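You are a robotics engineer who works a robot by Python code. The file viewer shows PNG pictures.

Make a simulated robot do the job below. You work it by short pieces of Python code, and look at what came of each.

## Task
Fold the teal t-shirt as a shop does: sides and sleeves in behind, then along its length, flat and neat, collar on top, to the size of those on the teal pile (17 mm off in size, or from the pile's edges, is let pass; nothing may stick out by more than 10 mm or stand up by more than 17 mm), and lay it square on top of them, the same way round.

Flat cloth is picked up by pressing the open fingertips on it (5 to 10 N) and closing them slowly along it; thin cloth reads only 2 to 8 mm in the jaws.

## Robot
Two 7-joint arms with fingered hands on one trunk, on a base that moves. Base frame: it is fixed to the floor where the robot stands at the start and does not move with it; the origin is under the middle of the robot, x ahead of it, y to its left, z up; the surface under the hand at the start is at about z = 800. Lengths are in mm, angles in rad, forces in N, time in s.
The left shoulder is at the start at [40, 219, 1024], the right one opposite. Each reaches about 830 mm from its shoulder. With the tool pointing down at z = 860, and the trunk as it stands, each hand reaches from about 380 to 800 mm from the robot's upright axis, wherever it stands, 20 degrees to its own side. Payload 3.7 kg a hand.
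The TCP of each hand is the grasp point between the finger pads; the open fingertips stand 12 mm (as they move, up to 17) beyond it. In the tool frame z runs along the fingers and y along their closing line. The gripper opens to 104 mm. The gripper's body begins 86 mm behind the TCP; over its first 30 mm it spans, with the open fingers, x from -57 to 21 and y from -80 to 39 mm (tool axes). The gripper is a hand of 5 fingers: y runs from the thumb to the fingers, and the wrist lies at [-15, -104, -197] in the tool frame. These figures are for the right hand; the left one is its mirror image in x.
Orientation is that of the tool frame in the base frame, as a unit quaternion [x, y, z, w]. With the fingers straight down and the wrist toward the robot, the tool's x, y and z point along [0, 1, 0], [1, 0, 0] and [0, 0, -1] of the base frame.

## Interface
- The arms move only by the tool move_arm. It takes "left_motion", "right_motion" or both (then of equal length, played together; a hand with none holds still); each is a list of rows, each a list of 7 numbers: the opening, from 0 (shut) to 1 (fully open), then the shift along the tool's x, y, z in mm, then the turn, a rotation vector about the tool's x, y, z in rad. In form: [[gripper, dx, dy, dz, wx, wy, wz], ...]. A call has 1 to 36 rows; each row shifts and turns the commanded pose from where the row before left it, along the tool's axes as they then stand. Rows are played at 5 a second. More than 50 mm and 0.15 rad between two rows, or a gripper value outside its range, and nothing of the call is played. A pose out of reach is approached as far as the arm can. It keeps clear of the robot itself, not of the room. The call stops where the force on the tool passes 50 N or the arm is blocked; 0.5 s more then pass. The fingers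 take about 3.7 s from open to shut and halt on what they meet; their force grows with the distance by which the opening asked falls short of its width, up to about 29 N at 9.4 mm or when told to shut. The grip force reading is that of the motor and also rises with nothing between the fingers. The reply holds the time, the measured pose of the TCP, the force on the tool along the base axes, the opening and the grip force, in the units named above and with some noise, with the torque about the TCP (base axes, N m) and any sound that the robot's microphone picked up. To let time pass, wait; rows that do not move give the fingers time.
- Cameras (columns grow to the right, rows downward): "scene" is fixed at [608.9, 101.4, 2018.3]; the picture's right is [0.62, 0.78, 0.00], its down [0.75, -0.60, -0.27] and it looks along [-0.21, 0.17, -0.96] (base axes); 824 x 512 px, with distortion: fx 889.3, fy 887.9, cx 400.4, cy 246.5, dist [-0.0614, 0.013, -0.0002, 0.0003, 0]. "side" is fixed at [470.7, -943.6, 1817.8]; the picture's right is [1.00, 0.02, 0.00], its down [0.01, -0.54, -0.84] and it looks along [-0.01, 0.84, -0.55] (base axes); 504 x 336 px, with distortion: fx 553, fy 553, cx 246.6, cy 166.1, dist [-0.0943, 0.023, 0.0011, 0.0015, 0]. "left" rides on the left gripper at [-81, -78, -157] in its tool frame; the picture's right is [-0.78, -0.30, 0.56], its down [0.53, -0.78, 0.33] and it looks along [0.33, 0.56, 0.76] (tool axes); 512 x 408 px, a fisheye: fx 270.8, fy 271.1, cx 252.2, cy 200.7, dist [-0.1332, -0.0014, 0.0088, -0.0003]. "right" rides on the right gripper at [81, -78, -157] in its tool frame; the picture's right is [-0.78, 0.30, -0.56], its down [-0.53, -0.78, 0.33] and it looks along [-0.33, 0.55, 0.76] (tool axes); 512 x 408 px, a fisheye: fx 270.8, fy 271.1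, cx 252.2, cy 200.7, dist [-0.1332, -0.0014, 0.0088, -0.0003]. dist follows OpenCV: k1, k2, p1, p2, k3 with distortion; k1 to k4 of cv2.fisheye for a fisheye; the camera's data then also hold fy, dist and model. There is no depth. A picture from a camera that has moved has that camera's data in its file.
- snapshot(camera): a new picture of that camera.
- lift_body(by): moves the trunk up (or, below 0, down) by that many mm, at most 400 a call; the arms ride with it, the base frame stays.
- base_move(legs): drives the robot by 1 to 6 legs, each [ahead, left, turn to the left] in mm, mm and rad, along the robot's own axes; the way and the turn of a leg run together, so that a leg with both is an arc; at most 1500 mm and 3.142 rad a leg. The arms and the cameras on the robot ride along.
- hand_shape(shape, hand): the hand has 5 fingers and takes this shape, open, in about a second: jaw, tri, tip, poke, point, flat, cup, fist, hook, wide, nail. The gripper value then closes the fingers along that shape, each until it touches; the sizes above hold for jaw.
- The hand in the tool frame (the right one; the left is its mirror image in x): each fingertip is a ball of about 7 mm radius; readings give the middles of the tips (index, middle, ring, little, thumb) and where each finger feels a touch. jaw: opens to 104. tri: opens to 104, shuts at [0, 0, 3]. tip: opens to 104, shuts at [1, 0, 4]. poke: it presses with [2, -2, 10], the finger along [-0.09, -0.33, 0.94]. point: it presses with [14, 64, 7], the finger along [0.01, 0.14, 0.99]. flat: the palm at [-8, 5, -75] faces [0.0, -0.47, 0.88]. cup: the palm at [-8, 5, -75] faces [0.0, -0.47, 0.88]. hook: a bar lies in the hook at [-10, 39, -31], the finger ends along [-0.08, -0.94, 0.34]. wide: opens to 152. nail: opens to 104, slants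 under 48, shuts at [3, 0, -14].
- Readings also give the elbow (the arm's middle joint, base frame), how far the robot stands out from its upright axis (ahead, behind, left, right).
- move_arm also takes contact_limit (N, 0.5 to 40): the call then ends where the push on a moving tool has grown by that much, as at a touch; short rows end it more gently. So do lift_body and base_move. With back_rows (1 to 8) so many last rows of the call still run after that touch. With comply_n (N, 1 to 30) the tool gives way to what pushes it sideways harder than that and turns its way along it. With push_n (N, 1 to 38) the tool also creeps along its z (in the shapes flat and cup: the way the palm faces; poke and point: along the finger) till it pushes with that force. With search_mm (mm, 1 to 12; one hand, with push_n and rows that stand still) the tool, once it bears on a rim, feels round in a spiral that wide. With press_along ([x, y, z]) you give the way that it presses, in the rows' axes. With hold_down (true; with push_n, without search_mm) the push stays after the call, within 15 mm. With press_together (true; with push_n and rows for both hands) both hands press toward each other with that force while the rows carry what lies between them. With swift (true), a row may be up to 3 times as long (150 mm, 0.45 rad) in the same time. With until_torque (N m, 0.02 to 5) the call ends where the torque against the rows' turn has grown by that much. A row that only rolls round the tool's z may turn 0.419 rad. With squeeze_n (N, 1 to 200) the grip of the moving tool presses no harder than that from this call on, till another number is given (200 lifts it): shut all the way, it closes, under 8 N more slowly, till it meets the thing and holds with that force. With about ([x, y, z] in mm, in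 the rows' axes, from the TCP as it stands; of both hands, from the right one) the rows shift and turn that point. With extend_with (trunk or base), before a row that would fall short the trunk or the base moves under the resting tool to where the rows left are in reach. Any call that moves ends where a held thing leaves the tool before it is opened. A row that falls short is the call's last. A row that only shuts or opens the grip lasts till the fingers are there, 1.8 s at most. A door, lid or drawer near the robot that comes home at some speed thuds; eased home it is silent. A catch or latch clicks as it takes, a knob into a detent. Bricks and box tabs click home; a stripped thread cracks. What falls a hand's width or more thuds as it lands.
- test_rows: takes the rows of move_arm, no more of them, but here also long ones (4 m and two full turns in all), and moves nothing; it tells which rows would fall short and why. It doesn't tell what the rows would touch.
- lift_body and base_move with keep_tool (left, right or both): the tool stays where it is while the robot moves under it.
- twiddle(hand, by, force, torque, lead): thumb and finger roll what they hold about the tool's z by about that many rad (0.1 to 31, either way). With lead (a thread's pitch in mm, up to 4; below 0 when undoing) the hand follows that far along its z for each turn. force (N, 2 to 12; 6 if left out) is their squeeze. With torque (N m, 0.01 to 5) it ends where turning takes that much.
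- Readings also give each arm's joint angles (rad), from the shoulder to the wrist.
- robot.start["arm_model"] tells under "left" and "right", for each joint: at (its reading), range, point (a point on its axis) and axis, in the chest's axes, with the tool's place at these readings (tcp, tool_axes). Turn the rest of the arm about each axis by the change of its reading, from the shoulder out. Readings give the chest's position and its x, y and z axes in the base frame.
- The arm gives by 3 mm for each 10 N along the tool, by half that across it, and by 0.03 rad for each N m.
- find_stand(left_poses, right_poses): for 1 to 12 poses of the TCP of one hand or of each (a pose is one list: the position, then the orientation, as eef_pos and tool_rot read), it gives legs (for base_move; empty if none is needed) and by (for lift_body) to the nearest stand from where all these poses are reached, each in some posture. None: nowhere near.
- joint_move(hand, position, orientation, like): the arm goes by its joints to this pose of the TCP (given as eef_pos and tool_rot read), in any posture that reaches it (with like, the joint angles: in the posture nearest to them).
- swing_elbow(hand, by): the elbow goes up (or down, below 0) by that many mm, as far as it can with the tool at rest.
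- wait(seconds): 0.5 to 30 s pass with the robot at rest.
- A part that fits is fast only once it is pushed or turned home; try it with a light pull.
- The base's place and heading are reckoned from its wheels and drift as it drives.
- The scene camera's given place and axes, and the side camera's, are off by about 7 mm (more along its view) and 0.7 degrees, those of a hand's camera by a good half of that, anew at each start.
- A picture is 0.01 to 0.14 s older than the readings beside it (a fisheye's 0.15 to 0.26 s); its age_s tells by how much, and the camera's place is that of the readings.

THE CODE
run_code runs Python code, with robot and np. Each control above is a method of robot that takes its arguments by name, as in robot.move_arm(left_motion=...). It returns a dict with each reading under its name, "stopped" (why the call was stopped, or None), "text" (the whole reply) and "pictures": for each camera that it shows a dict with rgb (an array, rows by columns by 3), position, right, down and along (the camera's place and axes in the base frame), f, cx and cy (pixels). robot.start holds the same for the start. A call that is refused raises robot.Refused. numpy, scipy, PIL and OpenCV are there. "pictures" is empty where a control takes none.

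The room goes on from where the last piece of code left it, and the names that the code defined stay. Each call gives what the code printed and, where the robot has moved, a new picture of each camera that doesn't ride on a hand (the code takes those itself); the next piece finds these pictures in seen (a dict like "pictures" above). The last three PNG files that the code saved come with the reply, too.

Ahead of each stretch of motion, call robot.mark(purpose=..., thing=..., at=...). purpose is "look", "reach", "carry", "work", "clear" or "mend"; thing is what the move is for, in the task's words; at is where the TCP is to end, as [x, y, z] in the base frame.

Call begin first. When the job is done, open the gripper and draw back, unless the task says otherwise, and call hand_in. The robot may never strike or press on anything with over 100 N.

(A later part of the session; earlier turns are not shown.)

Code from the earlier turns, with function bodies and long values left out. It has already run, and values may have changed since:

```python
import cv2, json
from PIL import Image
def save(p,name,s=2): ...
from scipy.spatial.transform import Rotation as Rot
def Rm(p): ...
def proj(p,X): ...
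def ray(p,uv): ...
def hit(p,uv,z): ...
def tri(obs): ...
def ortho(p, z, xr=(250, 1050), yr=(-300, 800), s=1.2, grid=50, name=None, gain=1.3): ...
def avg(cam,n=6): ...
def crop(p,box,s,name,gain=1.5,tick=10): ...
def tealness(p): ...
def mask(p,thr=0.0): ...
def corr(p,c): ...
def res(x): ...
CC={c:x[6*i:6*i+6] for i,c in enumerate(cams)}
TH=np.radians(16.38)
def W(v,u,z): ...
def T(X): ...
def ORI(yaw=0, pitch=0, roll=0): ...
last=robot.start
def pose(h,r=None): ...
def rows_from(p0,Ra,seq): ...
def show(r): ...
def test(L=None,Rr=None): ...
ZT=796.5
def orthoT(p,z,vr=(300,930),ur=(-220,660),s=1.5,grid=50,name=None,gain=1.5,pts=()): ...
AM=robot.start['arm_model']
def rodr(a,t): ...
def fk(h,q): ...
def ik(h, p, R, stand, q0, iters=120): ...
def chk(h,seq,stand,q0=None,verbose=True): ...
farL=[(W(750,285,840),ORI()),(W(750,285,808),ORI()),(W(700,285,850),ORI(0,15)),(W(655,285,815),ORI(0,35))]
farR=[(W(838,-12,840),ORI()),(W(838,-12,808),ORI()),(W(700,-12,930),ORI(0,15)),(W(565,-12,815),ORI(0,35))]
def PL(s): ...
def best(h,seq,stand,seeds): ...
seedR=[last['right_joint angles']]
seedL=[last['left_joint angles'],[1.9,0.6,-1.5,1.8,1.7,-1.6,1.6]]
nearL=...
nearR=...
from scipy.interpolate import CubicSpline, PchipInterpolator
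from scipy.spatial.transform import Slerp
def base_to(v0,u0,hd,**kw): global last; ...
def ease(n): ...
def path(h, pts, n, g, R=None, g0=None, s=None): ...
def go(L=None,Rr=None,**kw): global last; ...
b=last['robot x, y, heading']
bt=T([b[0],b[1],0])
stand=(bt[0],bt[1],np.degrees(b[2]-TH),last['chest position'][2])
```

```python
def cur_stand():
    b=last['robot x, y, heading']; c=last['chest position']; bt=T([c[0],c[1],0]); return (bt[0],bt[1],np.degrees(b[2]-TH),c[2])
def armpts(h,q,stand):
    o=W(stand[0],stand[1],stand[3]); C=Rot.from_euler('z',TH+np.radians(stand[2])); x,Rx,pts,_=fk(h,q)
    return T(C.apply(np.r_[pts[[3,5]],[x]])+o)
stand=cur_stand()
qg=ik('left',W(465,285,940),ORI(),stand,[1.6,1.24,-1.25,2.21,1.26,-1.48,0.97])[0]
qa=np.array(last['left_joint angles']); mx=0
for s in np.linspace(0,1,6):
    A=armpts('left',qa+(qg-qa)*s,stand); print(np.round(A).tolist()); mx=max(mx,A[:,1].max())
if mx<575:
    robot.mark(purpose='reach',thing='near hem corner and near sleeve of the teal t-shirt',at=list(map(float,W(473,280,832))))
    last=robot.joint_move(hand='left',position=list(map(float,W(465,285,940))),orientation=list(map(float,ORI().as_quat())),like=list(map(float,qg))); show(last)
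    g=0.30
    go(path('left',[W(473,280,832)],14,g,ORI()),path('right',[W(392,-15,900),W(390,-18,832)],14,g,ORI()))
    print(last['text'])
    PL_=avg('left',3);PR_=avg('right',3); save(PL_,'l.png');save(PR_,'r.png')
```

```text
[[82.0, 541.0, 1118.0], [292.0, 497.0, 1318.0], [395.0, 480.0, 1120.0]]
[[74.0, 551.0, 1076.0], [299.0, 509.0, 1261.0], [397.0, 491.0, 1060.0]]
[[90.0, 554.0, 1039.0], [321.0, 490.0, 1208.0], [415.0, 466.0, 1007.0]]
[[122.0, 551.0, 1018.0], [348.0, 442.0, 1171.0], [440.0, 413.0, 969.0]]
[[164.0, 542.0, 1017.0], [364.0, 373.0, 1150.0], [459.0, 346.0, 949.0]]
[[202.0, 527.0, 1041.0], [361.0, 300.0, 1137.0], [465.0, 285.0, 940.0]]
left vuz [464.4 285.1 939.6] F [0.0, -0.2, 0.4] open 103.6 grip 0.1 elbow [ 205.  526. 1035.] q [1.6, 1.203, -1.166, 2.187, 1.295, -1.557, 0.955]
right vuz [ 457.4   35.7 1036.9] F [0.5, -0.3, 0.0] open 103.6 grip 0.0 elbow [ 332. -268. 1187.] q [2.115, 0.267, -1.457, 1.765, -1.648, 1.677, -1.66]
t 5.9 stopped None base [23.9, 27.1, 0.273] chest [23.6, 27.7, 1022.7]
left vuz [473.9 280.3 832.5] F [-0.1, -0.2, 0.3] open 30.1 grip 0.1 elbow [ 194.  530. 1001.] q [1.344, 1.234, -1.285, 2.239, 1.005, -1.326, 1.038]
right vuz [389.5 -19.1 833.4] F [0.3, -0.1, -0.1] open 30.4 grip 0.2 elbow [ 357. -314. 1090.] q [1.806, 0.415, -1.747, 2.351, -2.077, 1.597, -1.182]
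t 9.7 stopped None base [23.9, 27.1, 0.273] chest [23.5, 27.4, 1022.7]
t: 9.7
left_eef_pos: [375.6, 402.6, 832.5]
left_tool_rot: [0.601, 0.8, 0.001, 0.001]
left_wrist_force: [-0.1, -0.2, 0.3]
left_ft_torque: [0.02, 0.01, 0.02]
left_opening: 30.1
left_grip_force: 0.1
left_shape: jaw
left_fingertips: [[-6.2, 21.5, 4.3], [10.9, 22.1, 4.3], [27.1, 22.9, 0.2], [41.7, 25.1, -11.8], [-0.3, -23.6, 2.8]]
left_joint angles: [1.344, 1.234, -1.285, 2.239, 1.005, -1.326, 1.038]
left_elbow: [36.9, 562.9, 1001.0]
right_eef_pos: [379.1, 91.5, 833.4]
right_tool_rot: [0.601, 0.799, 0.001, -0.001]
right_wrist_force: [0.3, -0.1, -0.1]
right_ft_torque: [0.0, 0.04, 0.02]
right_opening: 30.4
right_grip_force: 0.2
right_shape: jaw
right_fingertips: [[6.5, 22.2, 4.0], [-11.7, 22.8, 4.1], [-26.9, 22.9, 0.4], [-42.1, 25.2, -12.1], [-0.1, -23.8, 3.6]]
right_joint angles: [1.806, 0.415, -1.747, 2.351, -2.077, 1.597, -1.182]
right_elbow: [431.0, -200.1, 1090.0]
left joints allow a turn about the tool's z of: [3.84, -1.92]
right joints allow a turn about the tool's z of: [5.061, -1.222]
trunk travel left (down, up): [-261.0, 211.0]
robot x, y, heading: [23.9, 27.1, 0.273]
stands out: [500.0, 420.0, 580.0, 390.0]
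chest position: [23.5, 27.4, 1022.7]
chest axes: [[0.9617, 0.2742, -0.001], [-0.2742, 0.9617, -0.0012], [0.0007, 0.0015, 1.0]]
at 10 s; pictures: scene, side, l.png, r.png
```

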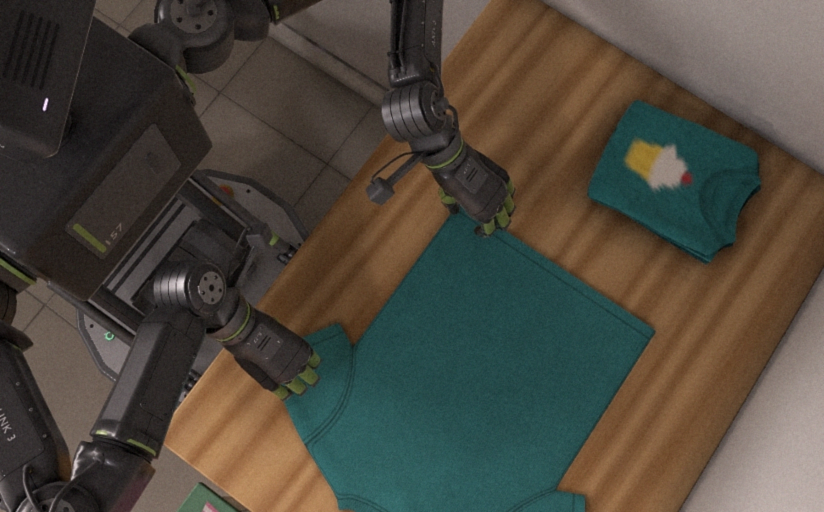

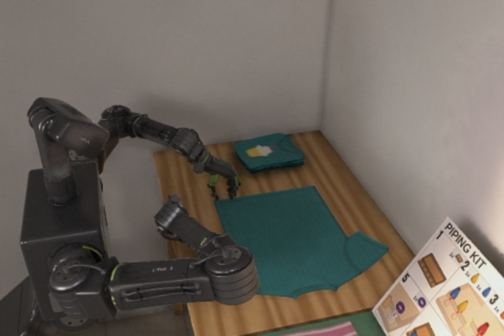

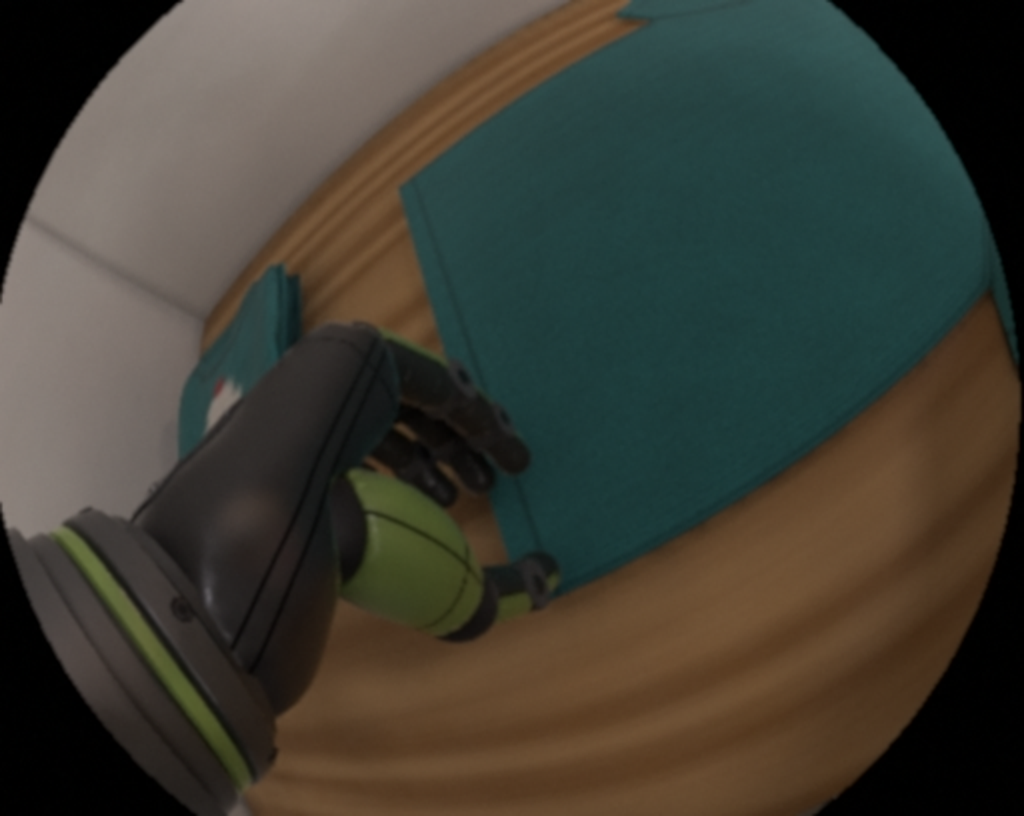

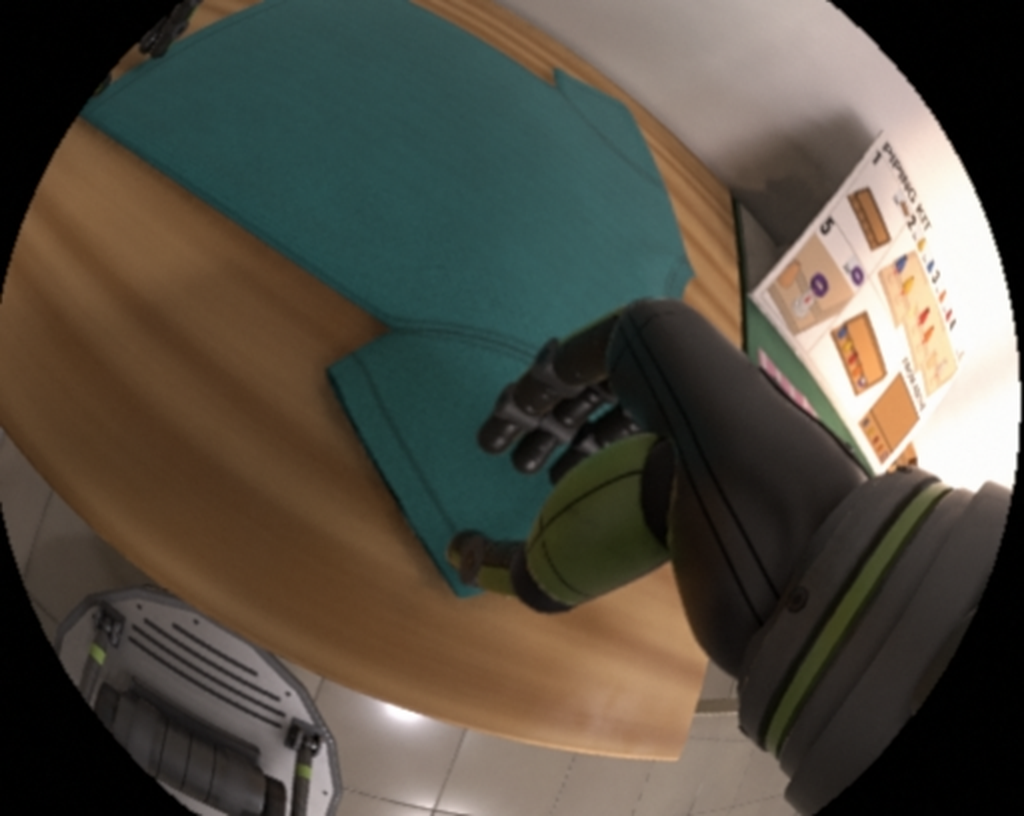

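```python
def tipsW(h,r=None):
    r=r or last; p,R=pose(h,r); return p+R.apply(np.array(r[h+'_fingertips']))
for h,p in(('left',PL_),('right',PR_)):
    tw=tipsW(h); print(h,np.round(T(tw),1).tolist()); print(np.round(proj(p,tw),1).tolist(), np.round(proj(corr(p,CC[h]),tw),1).tolist())
    im=np.asarray(p['rgb']).copy(); s=6
    c=proj(p,tw[[0,4]]).mean(0).astype(int); x0,y0=c[0]-60,c[1]-60
    im=cv2.resize(im[y0:y0+120,x0:x0+120],None,fx=s,fy=s,interpolation=cv2.INTER_CUBIC); im=np.clip(im*2.2,0,255).astype(np.uint8)
    for uv in proj(p,tw): cv2.circle(im,(int((uv[0]-x0+.5)*s),int((uv[1]-y0+.5)*s)),4,(255,0,0),-1)
    tl=tw.copy(); tl[:,2]=ZT+1
    for uv in proj(p,tl): cv2.circle(im,(int((uv[0]-x0+.5)*s),int((uv[1]-y0+.5)*s)),4,(255,255,0),-1)
    o=orthoT(p,ZT,vr=(400,580) if h=='left' else (320,500),ur=(170,350) if h=='left' else (-100,80),s=4,grid=20,gain=2.2,pts=T(tw)[:,:2])
    Image.fromarray(np.hstack([im,o])).save(h+'.png')
```

```text
left [[495.4, 274.1, 828.3], [496.0, 291.2, 828.3], [496.9, 307.4, 832.4], [499.1, 321.9, 844.4], [450.3, 280.1, 829.6]]
[[254.6, 221.3], [237.1, 231.9], [218.4, 239.6], [194.9, 242.3], [266.5, 278.4]] [[255.3, 227.7], [237.8, 237.9], [219.2, 245.4], [195.8, 247.9], [266.8, 284.7]]
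right [[411.8, -12.7, 829.4], [412.3, -30.9, 829.3], [412.3, -46.1, 832.9], [414.5, -61.4, 845.4], [365.7, -19.1, 829.8]]
[[250.2, 220.1], [268.5, 231.3], [285.6, 239.3], [310.0, 242.0], [238.0, 278.5]] [[255.3, 216.6], [273.3, 227.6], [290.0, 235.4], [313.9, 238.0], [243.9, 274.1]]
at 10 s; pictures: left.png, right.png
```

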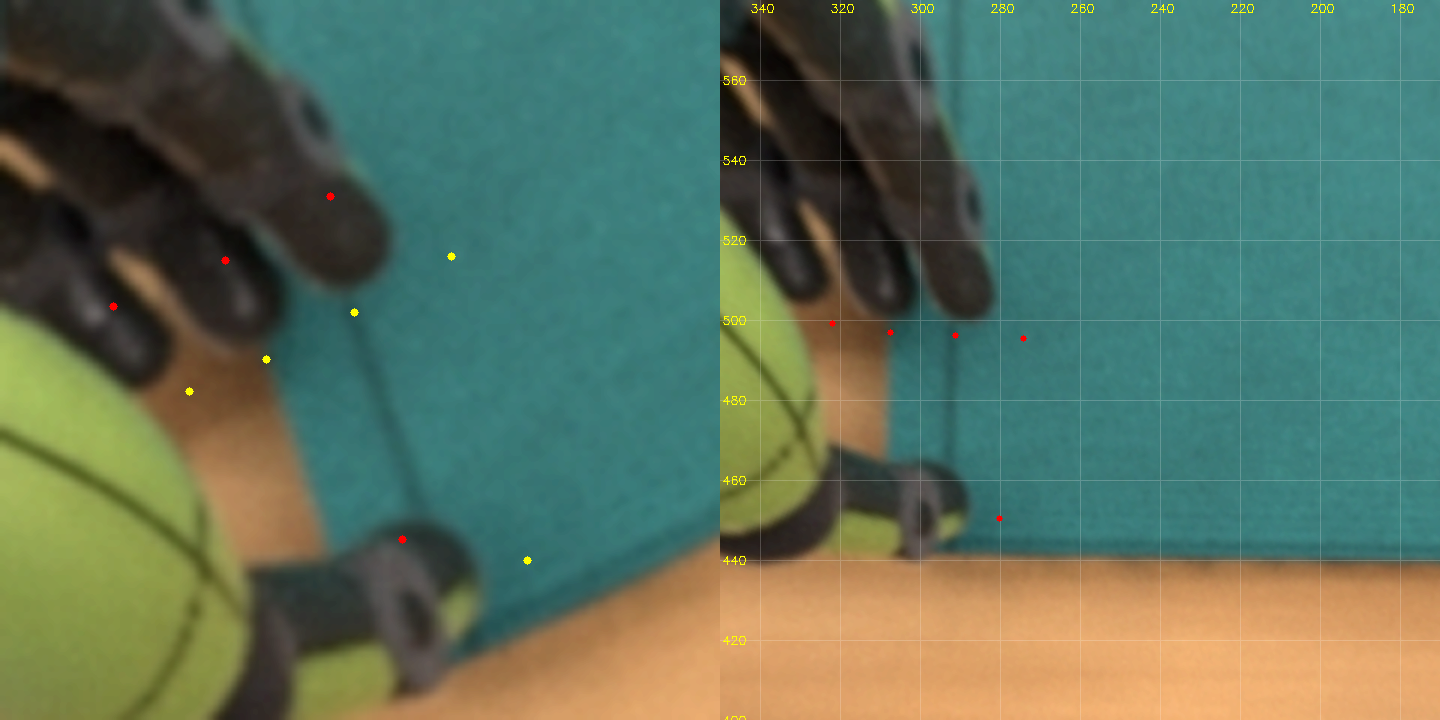

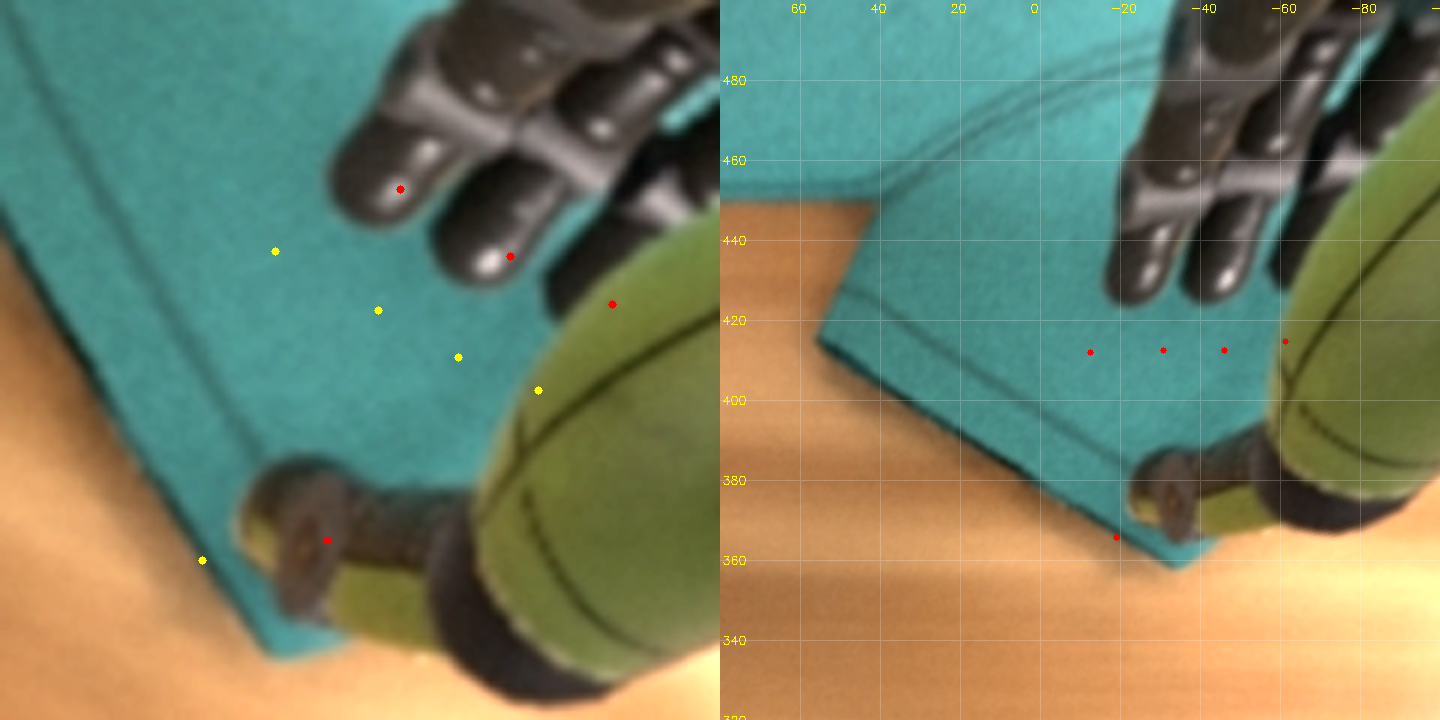

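```python
g=0.30
go(path('left',[W(475,280,819)],3,g,ORI()),path('right',[W(399,-20,819)],3,g,ORI()))
last=robot.move_arm(left_motion=[[g,0,0,0,0,0,0]]*5,right_motion=[[g,0,0,0,0,0,0]]*5,push_n=7); print(last['text']); show(last)
def hands(n=2,s=5,half=70,gain=2.0,name='h.png'):
    out=[];ps={}
    for h in('left','right'):
        p=avg(h,n); ps[h]=p; x0,y0=252-half,250-half
        im=cv2.resize(np.asarray(p['rgb'])[y0:y0+2*half,x0:x0+2*half],None,fx=s,fy=s,interpolation=cv2.INTER_CUBIC)
        out.append(np.clip(im*gain,0,255).astype(np.uint8))
    Image.fromarray(np.hstack(out)).save(name); return ps
H=hands()
```

```text
left vuz [474.7 279.8 818.7] F [-0.1, -0.2, 0.1] open 30.1 grip 0.0 elbow [194. 529. 997.] q [1.312, 1.232, -1.3, 2.236, 0.967, -1.299, 1.052]
right vuz [398.2 -20.4 819.2] F [0.2, 0.2, -0.3] open 30.4 grip 0.0 elbow [ 359. -316. 1080.] q [1.778, 0.424, -1.782, 2.328, -2.131, 1.566, -1.204]
t 10.8 stopped None base [23.9, 27.1, 0.273] chest [23.6, 27.4, 1022.7]
t: 11.9
left_eef_pos: [377.3, 402.4, 810.2]
left_tool_rot: [0.601, 0.799, 0.002, 0.003]
left_wrist_force: [-0.2, -0.1, 8.4]
left_mean force: [0.2, -0.02, 1.53]
left_ft_torque: [0.01, 0.08, 0.04]
left_opening: 30.4
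left_grip_force: 0.2
left_shape: jaw
left_fingertips: [[-6.2, 21.5, 4.3], [10.9, 22.1, 4.3], [27.1, 22.9, 0.2], [41.7, 25.1, -11.8], [-0.3, -23.6, 2.8]]
left_joint angles: [1.286, 1.232, -1.309, 2.234, 0.934, -1.276, 1.061]
left_elbow: [36.9, 562.1, 994.1]
right_eef_pos: [387.9, 93.7, 812.5]
right_tool_rot: [0.598, 0.802, 0.001, 0.0]
right_wrist_force: [0.9, -0.5, 6.6]
right_mean force: [0.43, -0.3, 2.64]
right_ft_torque: [-0.06, 0.11, 0.01]
right_opening: 30.6
right_grip_force: 0.1
right_shape: jaw
right_fingertips: [[6.5, 22.2, 4.0], [-11.7, 22.8, 4.1], [-26.9, 22.9, 0.4], [-42.1, 25.2, -12.1], [-0.1, -23.8, 3.6]]
right_joint angles: [1.761, 0.417, -1.799, 2.321, -2.157, 1.562, -1.196]
right_elbow: [434.1, -199.9, 1076.1]
left joints allow a turn about the tool's z of: [3.84, -1.92]
right joints allow a turn about the tool's z of: [4.887, -1.222]
trunk travel left (down, up): [-261.0, 211.0]
robot x, y, heading: [23.9, 27.1, 0.273]
stands out: [500.0, 420.0, 580.0, 390.0]
chest position: [22.6, 26.6, 1023.0]
chest axes: [[0.9617, 0.2742, 0.0001], [-0.2742, 0.9617, -0.0008], [-0.0003, 0.0008, 1.0]]
left vuz [475.5 279.7 810.2] F [-0.2, -0.1, 8.4] open 30.4 grip 0.2 elbow [194. 529. 994.] q [1.286, 1.232, -1.309, 2.234, 0.934, -1.276, 1.061]
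right vuz [398.6 -19.5 812.5] F [0.9, -0.5, 6.6] open 30.6 grip 0.1 elbow [ 360. -314. 1076.] q [1.761, 0.417, -1.799, 2.321, -2.157, 1.562, -1.196]
t 11.9 stopped None base [23.9, 27.1, 0.273] chest [22.6, 26.6, 1023.0]
at 12 s; pictures: scene, side, h.png
```

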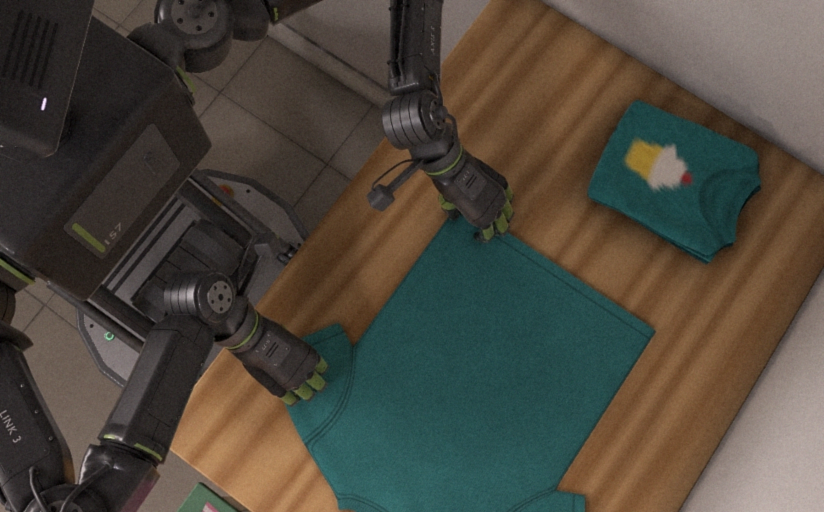

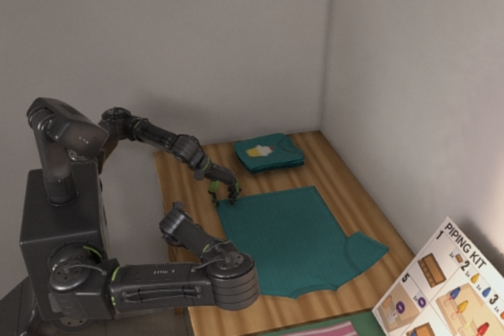

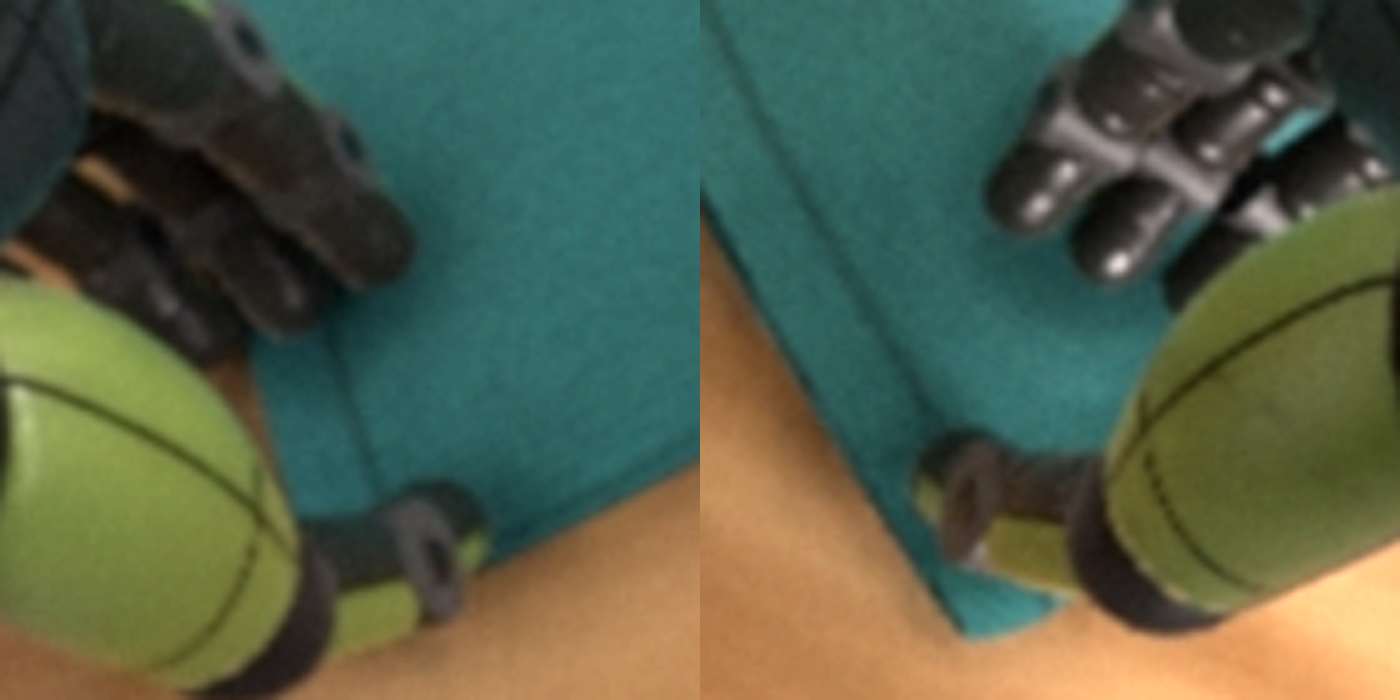

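```python
def pinch_rows(g0,shift,n=8,hold=3):
    return [[g0*(1-(i+1)/n),0,shift/n,0,0,0,0] for i in range(n)]+[[0,0,0,0,0,0,0]]*hold
robot.mark(purpose='work',thing='pinch the near side of the teal t-shirt',at=list(map(float,W(487,280,810))))
last=robot.move_arm(left_motion=pinch_rows(.3,12),right_motion=pinch_rows(.3,12),push_n=7); print(last['text']); show(last)
H=hands()
```

```text
t: 14.6
left_eef_pos: [388.7, 405.7, 810.4]
left_tool_rot: [0.6, 0.8, 0.003, 0.005]
left_wrist_force: [-0.5, 1.0, 7.8]
left_mean force: [-0.06, 0.38, 8.12]
left_ft_torque: [-0.04, -0.11, 0.01]
left_opening: 1.8
left_grip_force: 29.0
left_shape: jaw
left_fingertips: [[-7.3, 10.6, 4.8], [12.4, 7.3, 2.0], [27.9, 3.8, 1.6], [42.7, 5.1, -12.2], [-0.9, 0.0, -0.6]]
left_joint angles: [1.286, 1.208, -1.304, 2.192, 0.934, -1.267, 1.045]
left_elbow: [44.0, 561.0, 992.0]
right_eef_pos: [399.2, 97.2, 811.3]
right_tool_rot: [0.597, 0.802, 0.003, 0.0]
right_wrist_force: [-0.4, 0.3, 7.4]
right_mean force: [-0.2, -0.41, 7.56]
right_ft_torque: [0.08, -0.04, 0.03]
right_opening: 4.0
right_grip_force: 28.7
right_shape: jaw
right_fingertips: [[7.5, 7.6, 4.2], [-11.2, 8.1, 2.9], [-26.7, 3.4, 0.5], [-43.0, 6.3, -12.2], [1.7, 1.1, -0.7]]
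right_joint angles: [1.759, 0.428, -1.805, 2.288, -2.169, 1.536, -1.23]
right_elbow: [433.9, -202.9, 1074.0]
left joints allow a turn about the tool's z of: [3.84, -2.269]
right joints allow a turn about the tool's z of: [4.887, -1.222]
trunk travel left (down, up): [-261.0, 211.0]
robot x, y, heading: [23.9, 27.1, 0.273]
stands out: [510.0, 420.0, 580.0, 400.0]
chest position: [22.5, 26.7, 1022.9]
chest axes: [[0.9617, 0.2742, 0.0002], [-0.2742, 0.9617, -0.0009], [-0.0005, 0.0008, 1.0]]
left vuz [487.3 279.6 810.4] F [-0.5, 1.0, 7.8] open 1.8 grip 29.0 elbow [200. 526. 992.] q [1.286, 1.208, -1.304, 2.192, 0.934, -1.267, 1.045]
right vuz [410.4 -19.3 811.3] F [-0.4, 0.3, 7.4] open 4.0 grip 28.7 elbow [ 359. -317. 1074.] q [1.759, 0.428, -1.805, 2.288, -2.169, 1.536, -1.23]
t 14.6 stopped None base [23.9, 27.1, 0.273] chest [22.5, 26.7, 1022.9]
at 15 s; pictures: scene, side, h.png
```

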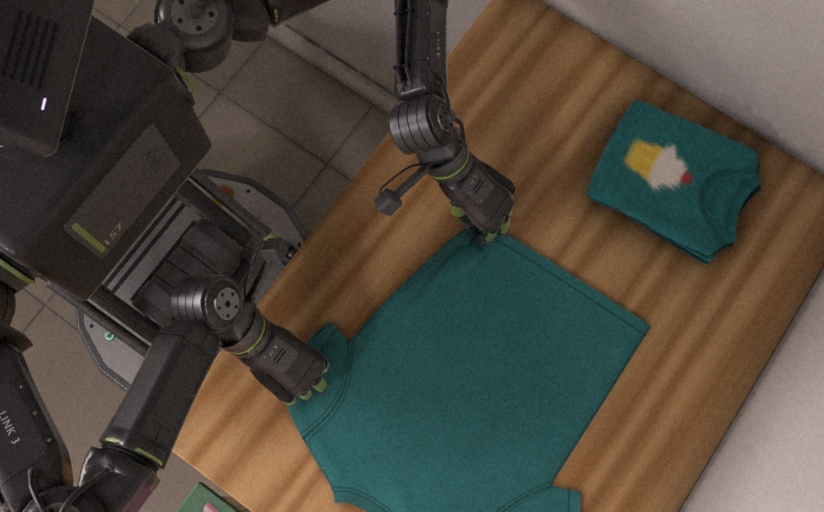

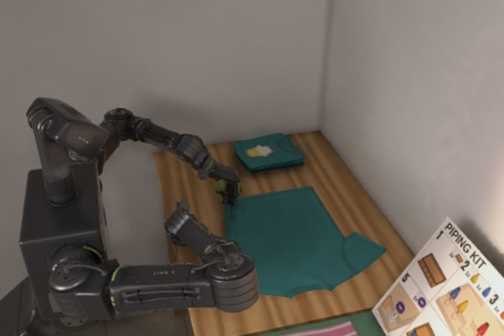

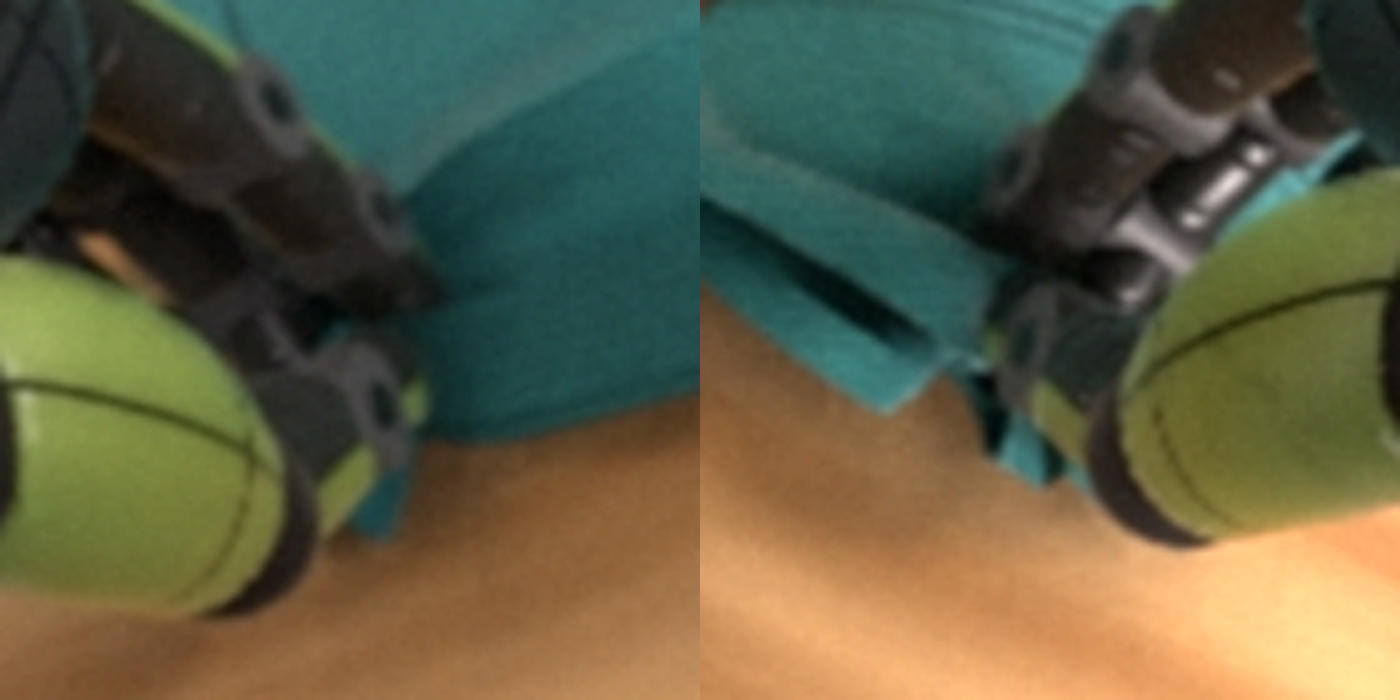

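```python
def SC(n=4): return corr(avg('scene',n),CC['scene'])
def SD(n=4): return corr(avg('side',n),CC['side'])
S1=SC(); orthoT(S1,ZT,ur=(-220,400),name='o1.png',s=2,gain=1.7,grid=25)
save(H['left'],'l.png');save(H['right'],'r.png')
```

```text
at 19 s; pictures: o1.png, l.png, r.png
```

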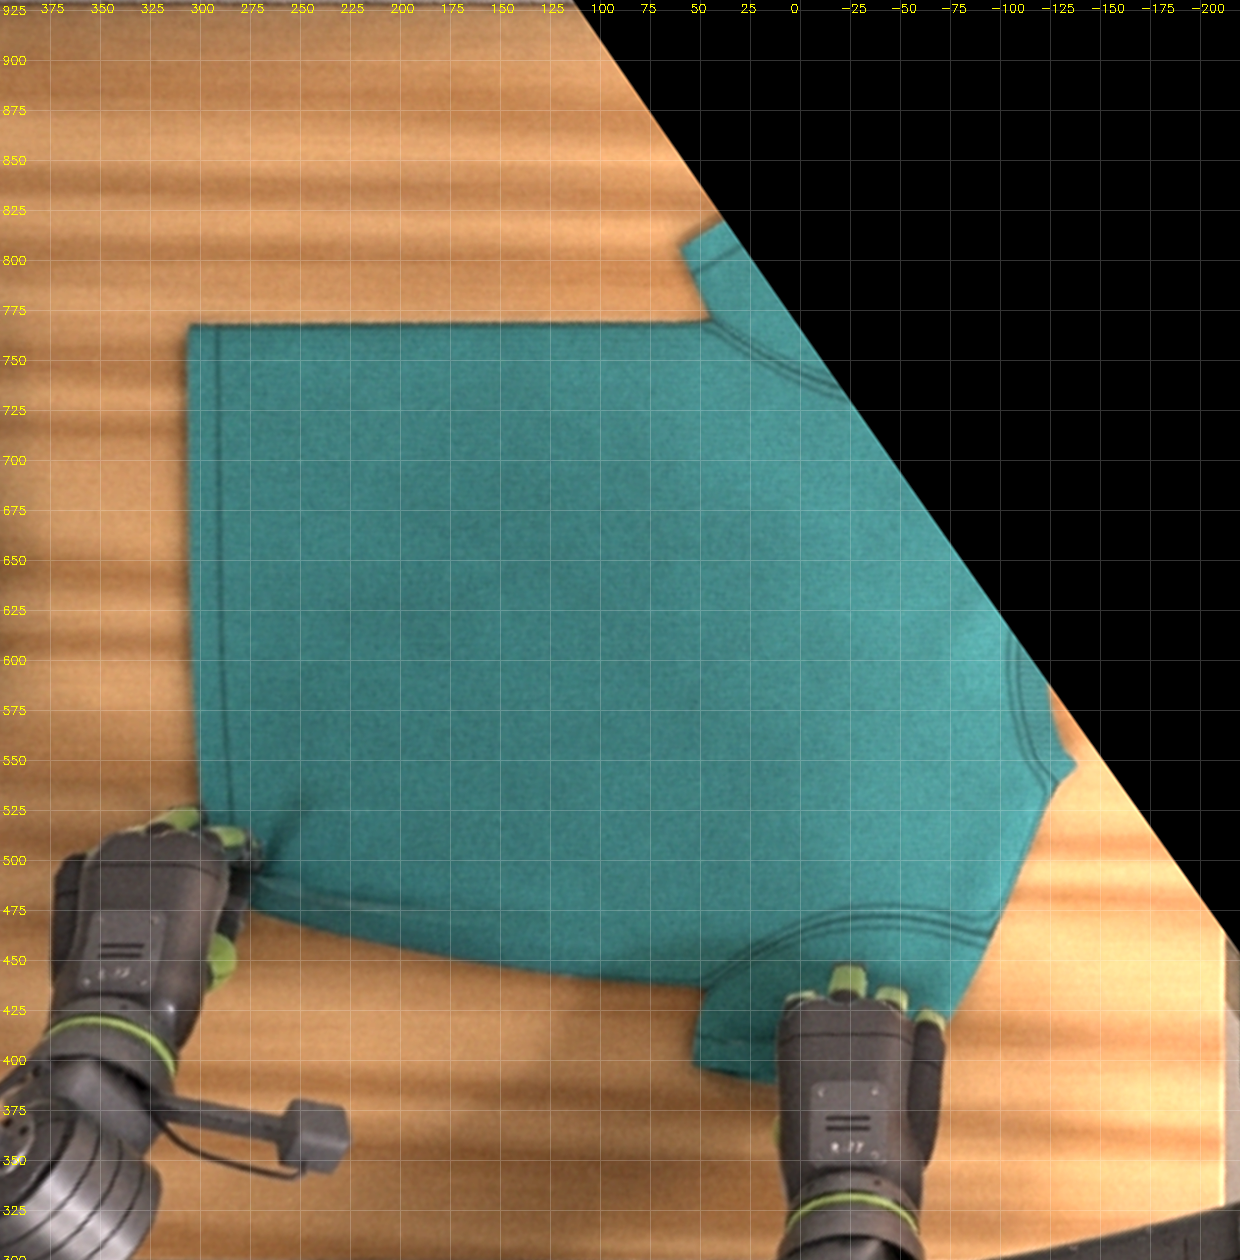

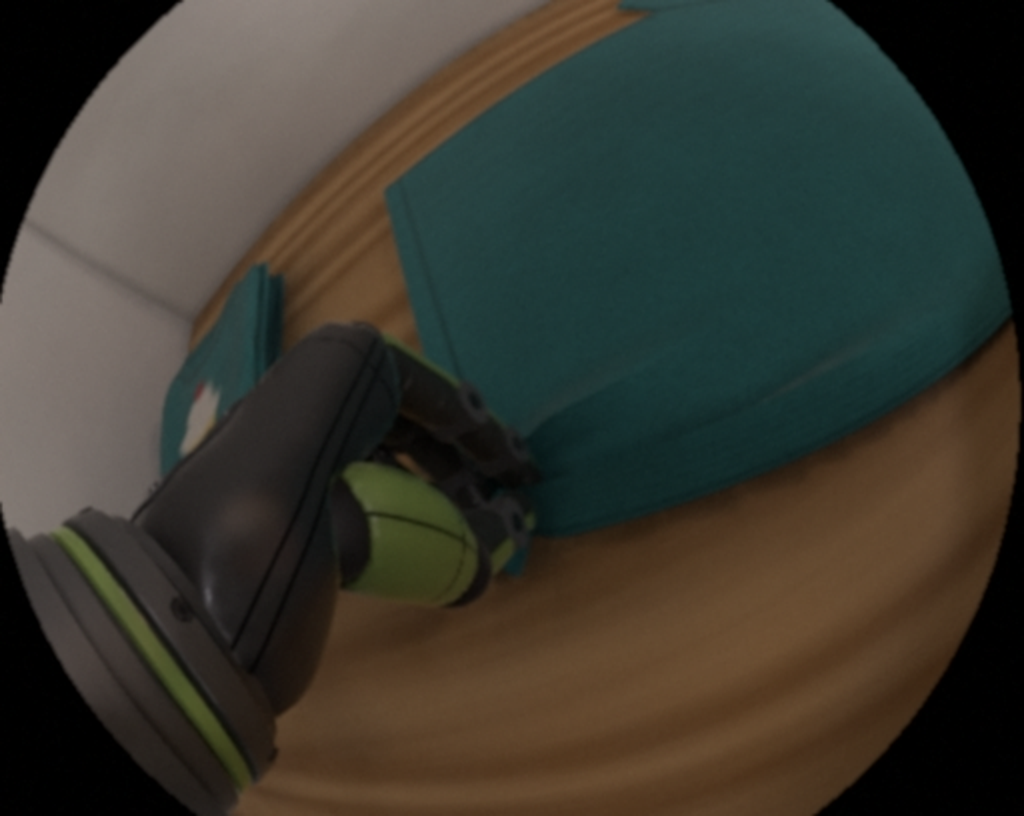

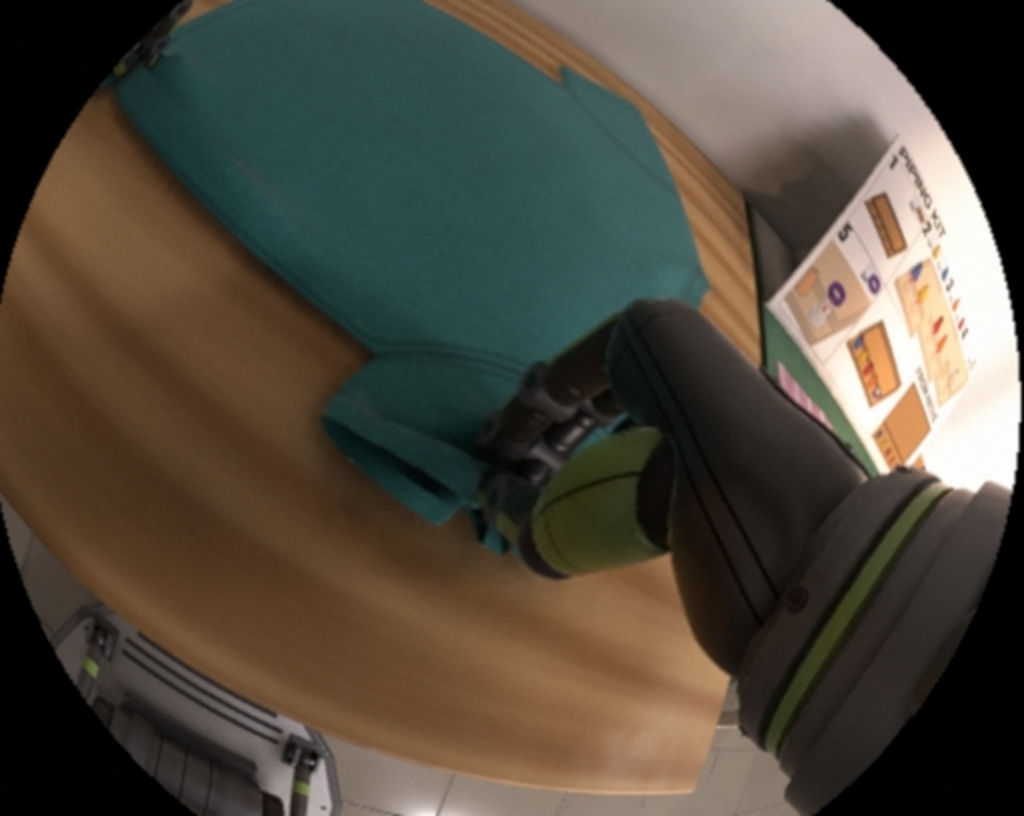

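```python
def arc(p0,p1,hgt,pit0,pit1,ss,g=0,yaw=(0,0)):
    p0=np.array(p0,float);p1=np.array(p1,float); out=[]
    for s in ss:
        a=np.pi*s; k=(1-np.cos(a))/2; q=p0+(p1-p0)*k; q[2]+=hgt*np.sin(a)
        out.append((W(*q),ORI(yaw[0]+(yaw[1]-yaw[0])*s,pit0+(pit1-pit0)*s),g))
    return out
aL=((487,279.6,811),(536,279.6,821),28,0,-15); aR=((410.4,-19.3,812),(610,-19.3,821),85,0,-15)
robot.mark(purpose='work',thing='fold the near side and sleeve of the teal t-shirt in',at=list(map(float,W(610,-19,821))))
ss=np.arange(1,12)/11*0.55
go(arc(*aL,ss),arc(*aR,ss))
H=hands(n=1); save(H['left'],'l.png');save(H['right'],'r.png')
```

```text
left vuz [514.6 279.8 840. ] F [0.2, 0.0, 0.0] open 0.0 grip 28.8 elbow [ 243.  504. 1000.] q [1.4, 1.063, -1.258, 1.963, 1.162, -1.442, 0.887]
right vuz [526.8 -19.1 896.4] F [0.2, -0.4, -0.2] open 0.2 grip 29.0 elbow [ 355. -312. 1103.] q [1.845, 0.412, -1.641, 1.733, -1.803, 1.447, -1.808]
t 21.5 stopped None base [23.9, 27.1, 0.273] chest [24.3, 27.7, 1022.8]
at 22 s; pictures: scene, side, h.png, l.png, r.png
```

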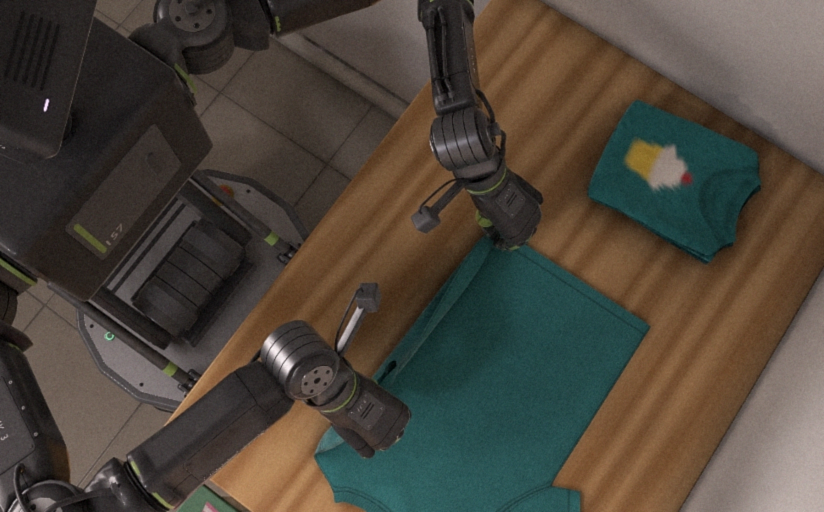

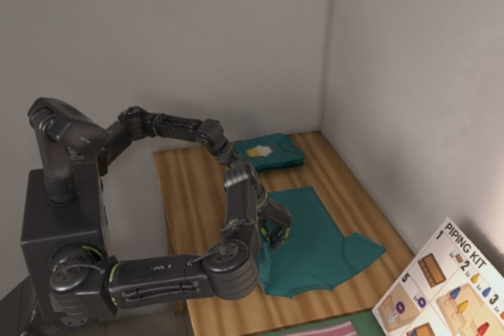

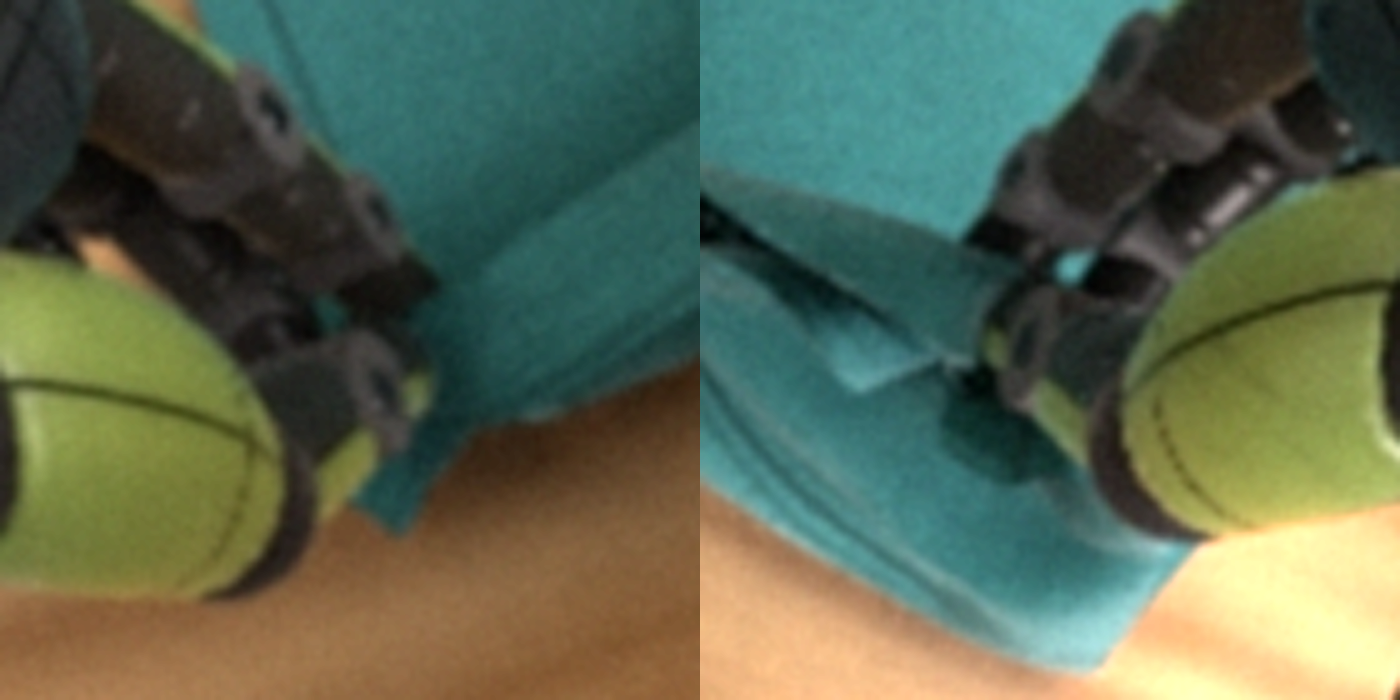

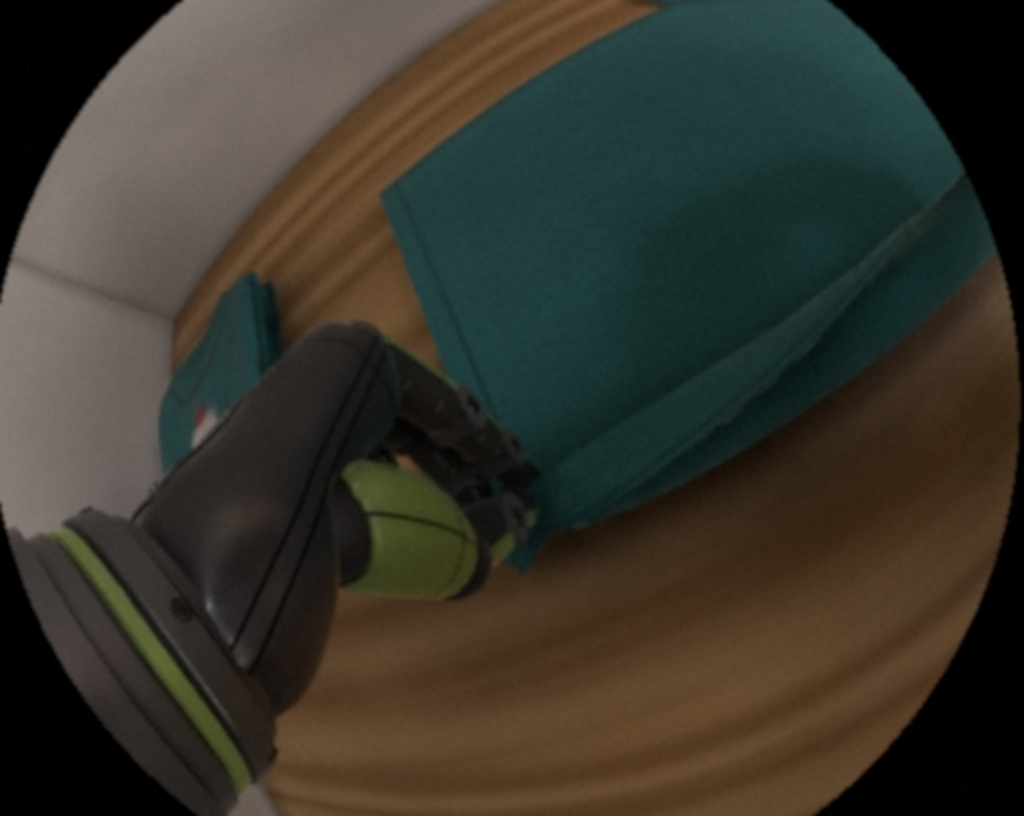

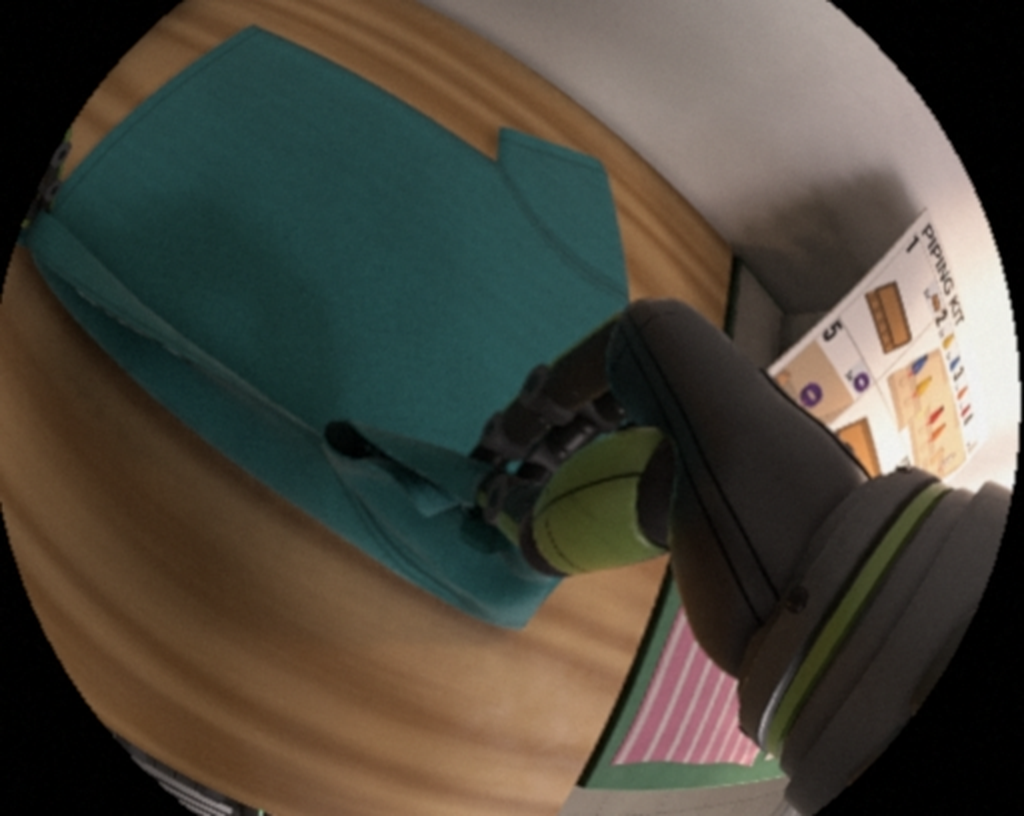

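```python
ss=0.55+np.arange(1,11)/10*0.45
go(arc(*aL,ss),arc(*aR,ss))
H=hands(n=1); save(H['left'],'l.png');save(H['right'],'r.png')
S1=SC(2); orthoT(S1,ZT+5,vr=(400,850),ur=(-220,400),name='o1.png',s=2,gain=1.7,grid=25)
```

```text
left vuz [536.4 279.4 820.4] F [0.8, 0.2, 0.1] open 0.0 grip 29.2 elbow [268. 485. 993.] q [1.388, 0.963, -1.271, 1.766, 1.232, -1.463, 0.778]
right vuz [609.4 -19.2 820.4] F [0.2, 0.2, 0.2] open 0.0 grip 29.0 elbow [ 377. -266. 1052.] q [1.67, 0.262, -1.681, 1.255, -1.778, 1.312, -2.11]
t 27.0 stopped None base [23.9, 27.1, 0.273] chest [25.0, 27.9, 1022.7]
at 29 s; pictures: scene, side, l.png, r.png, o1.png
```

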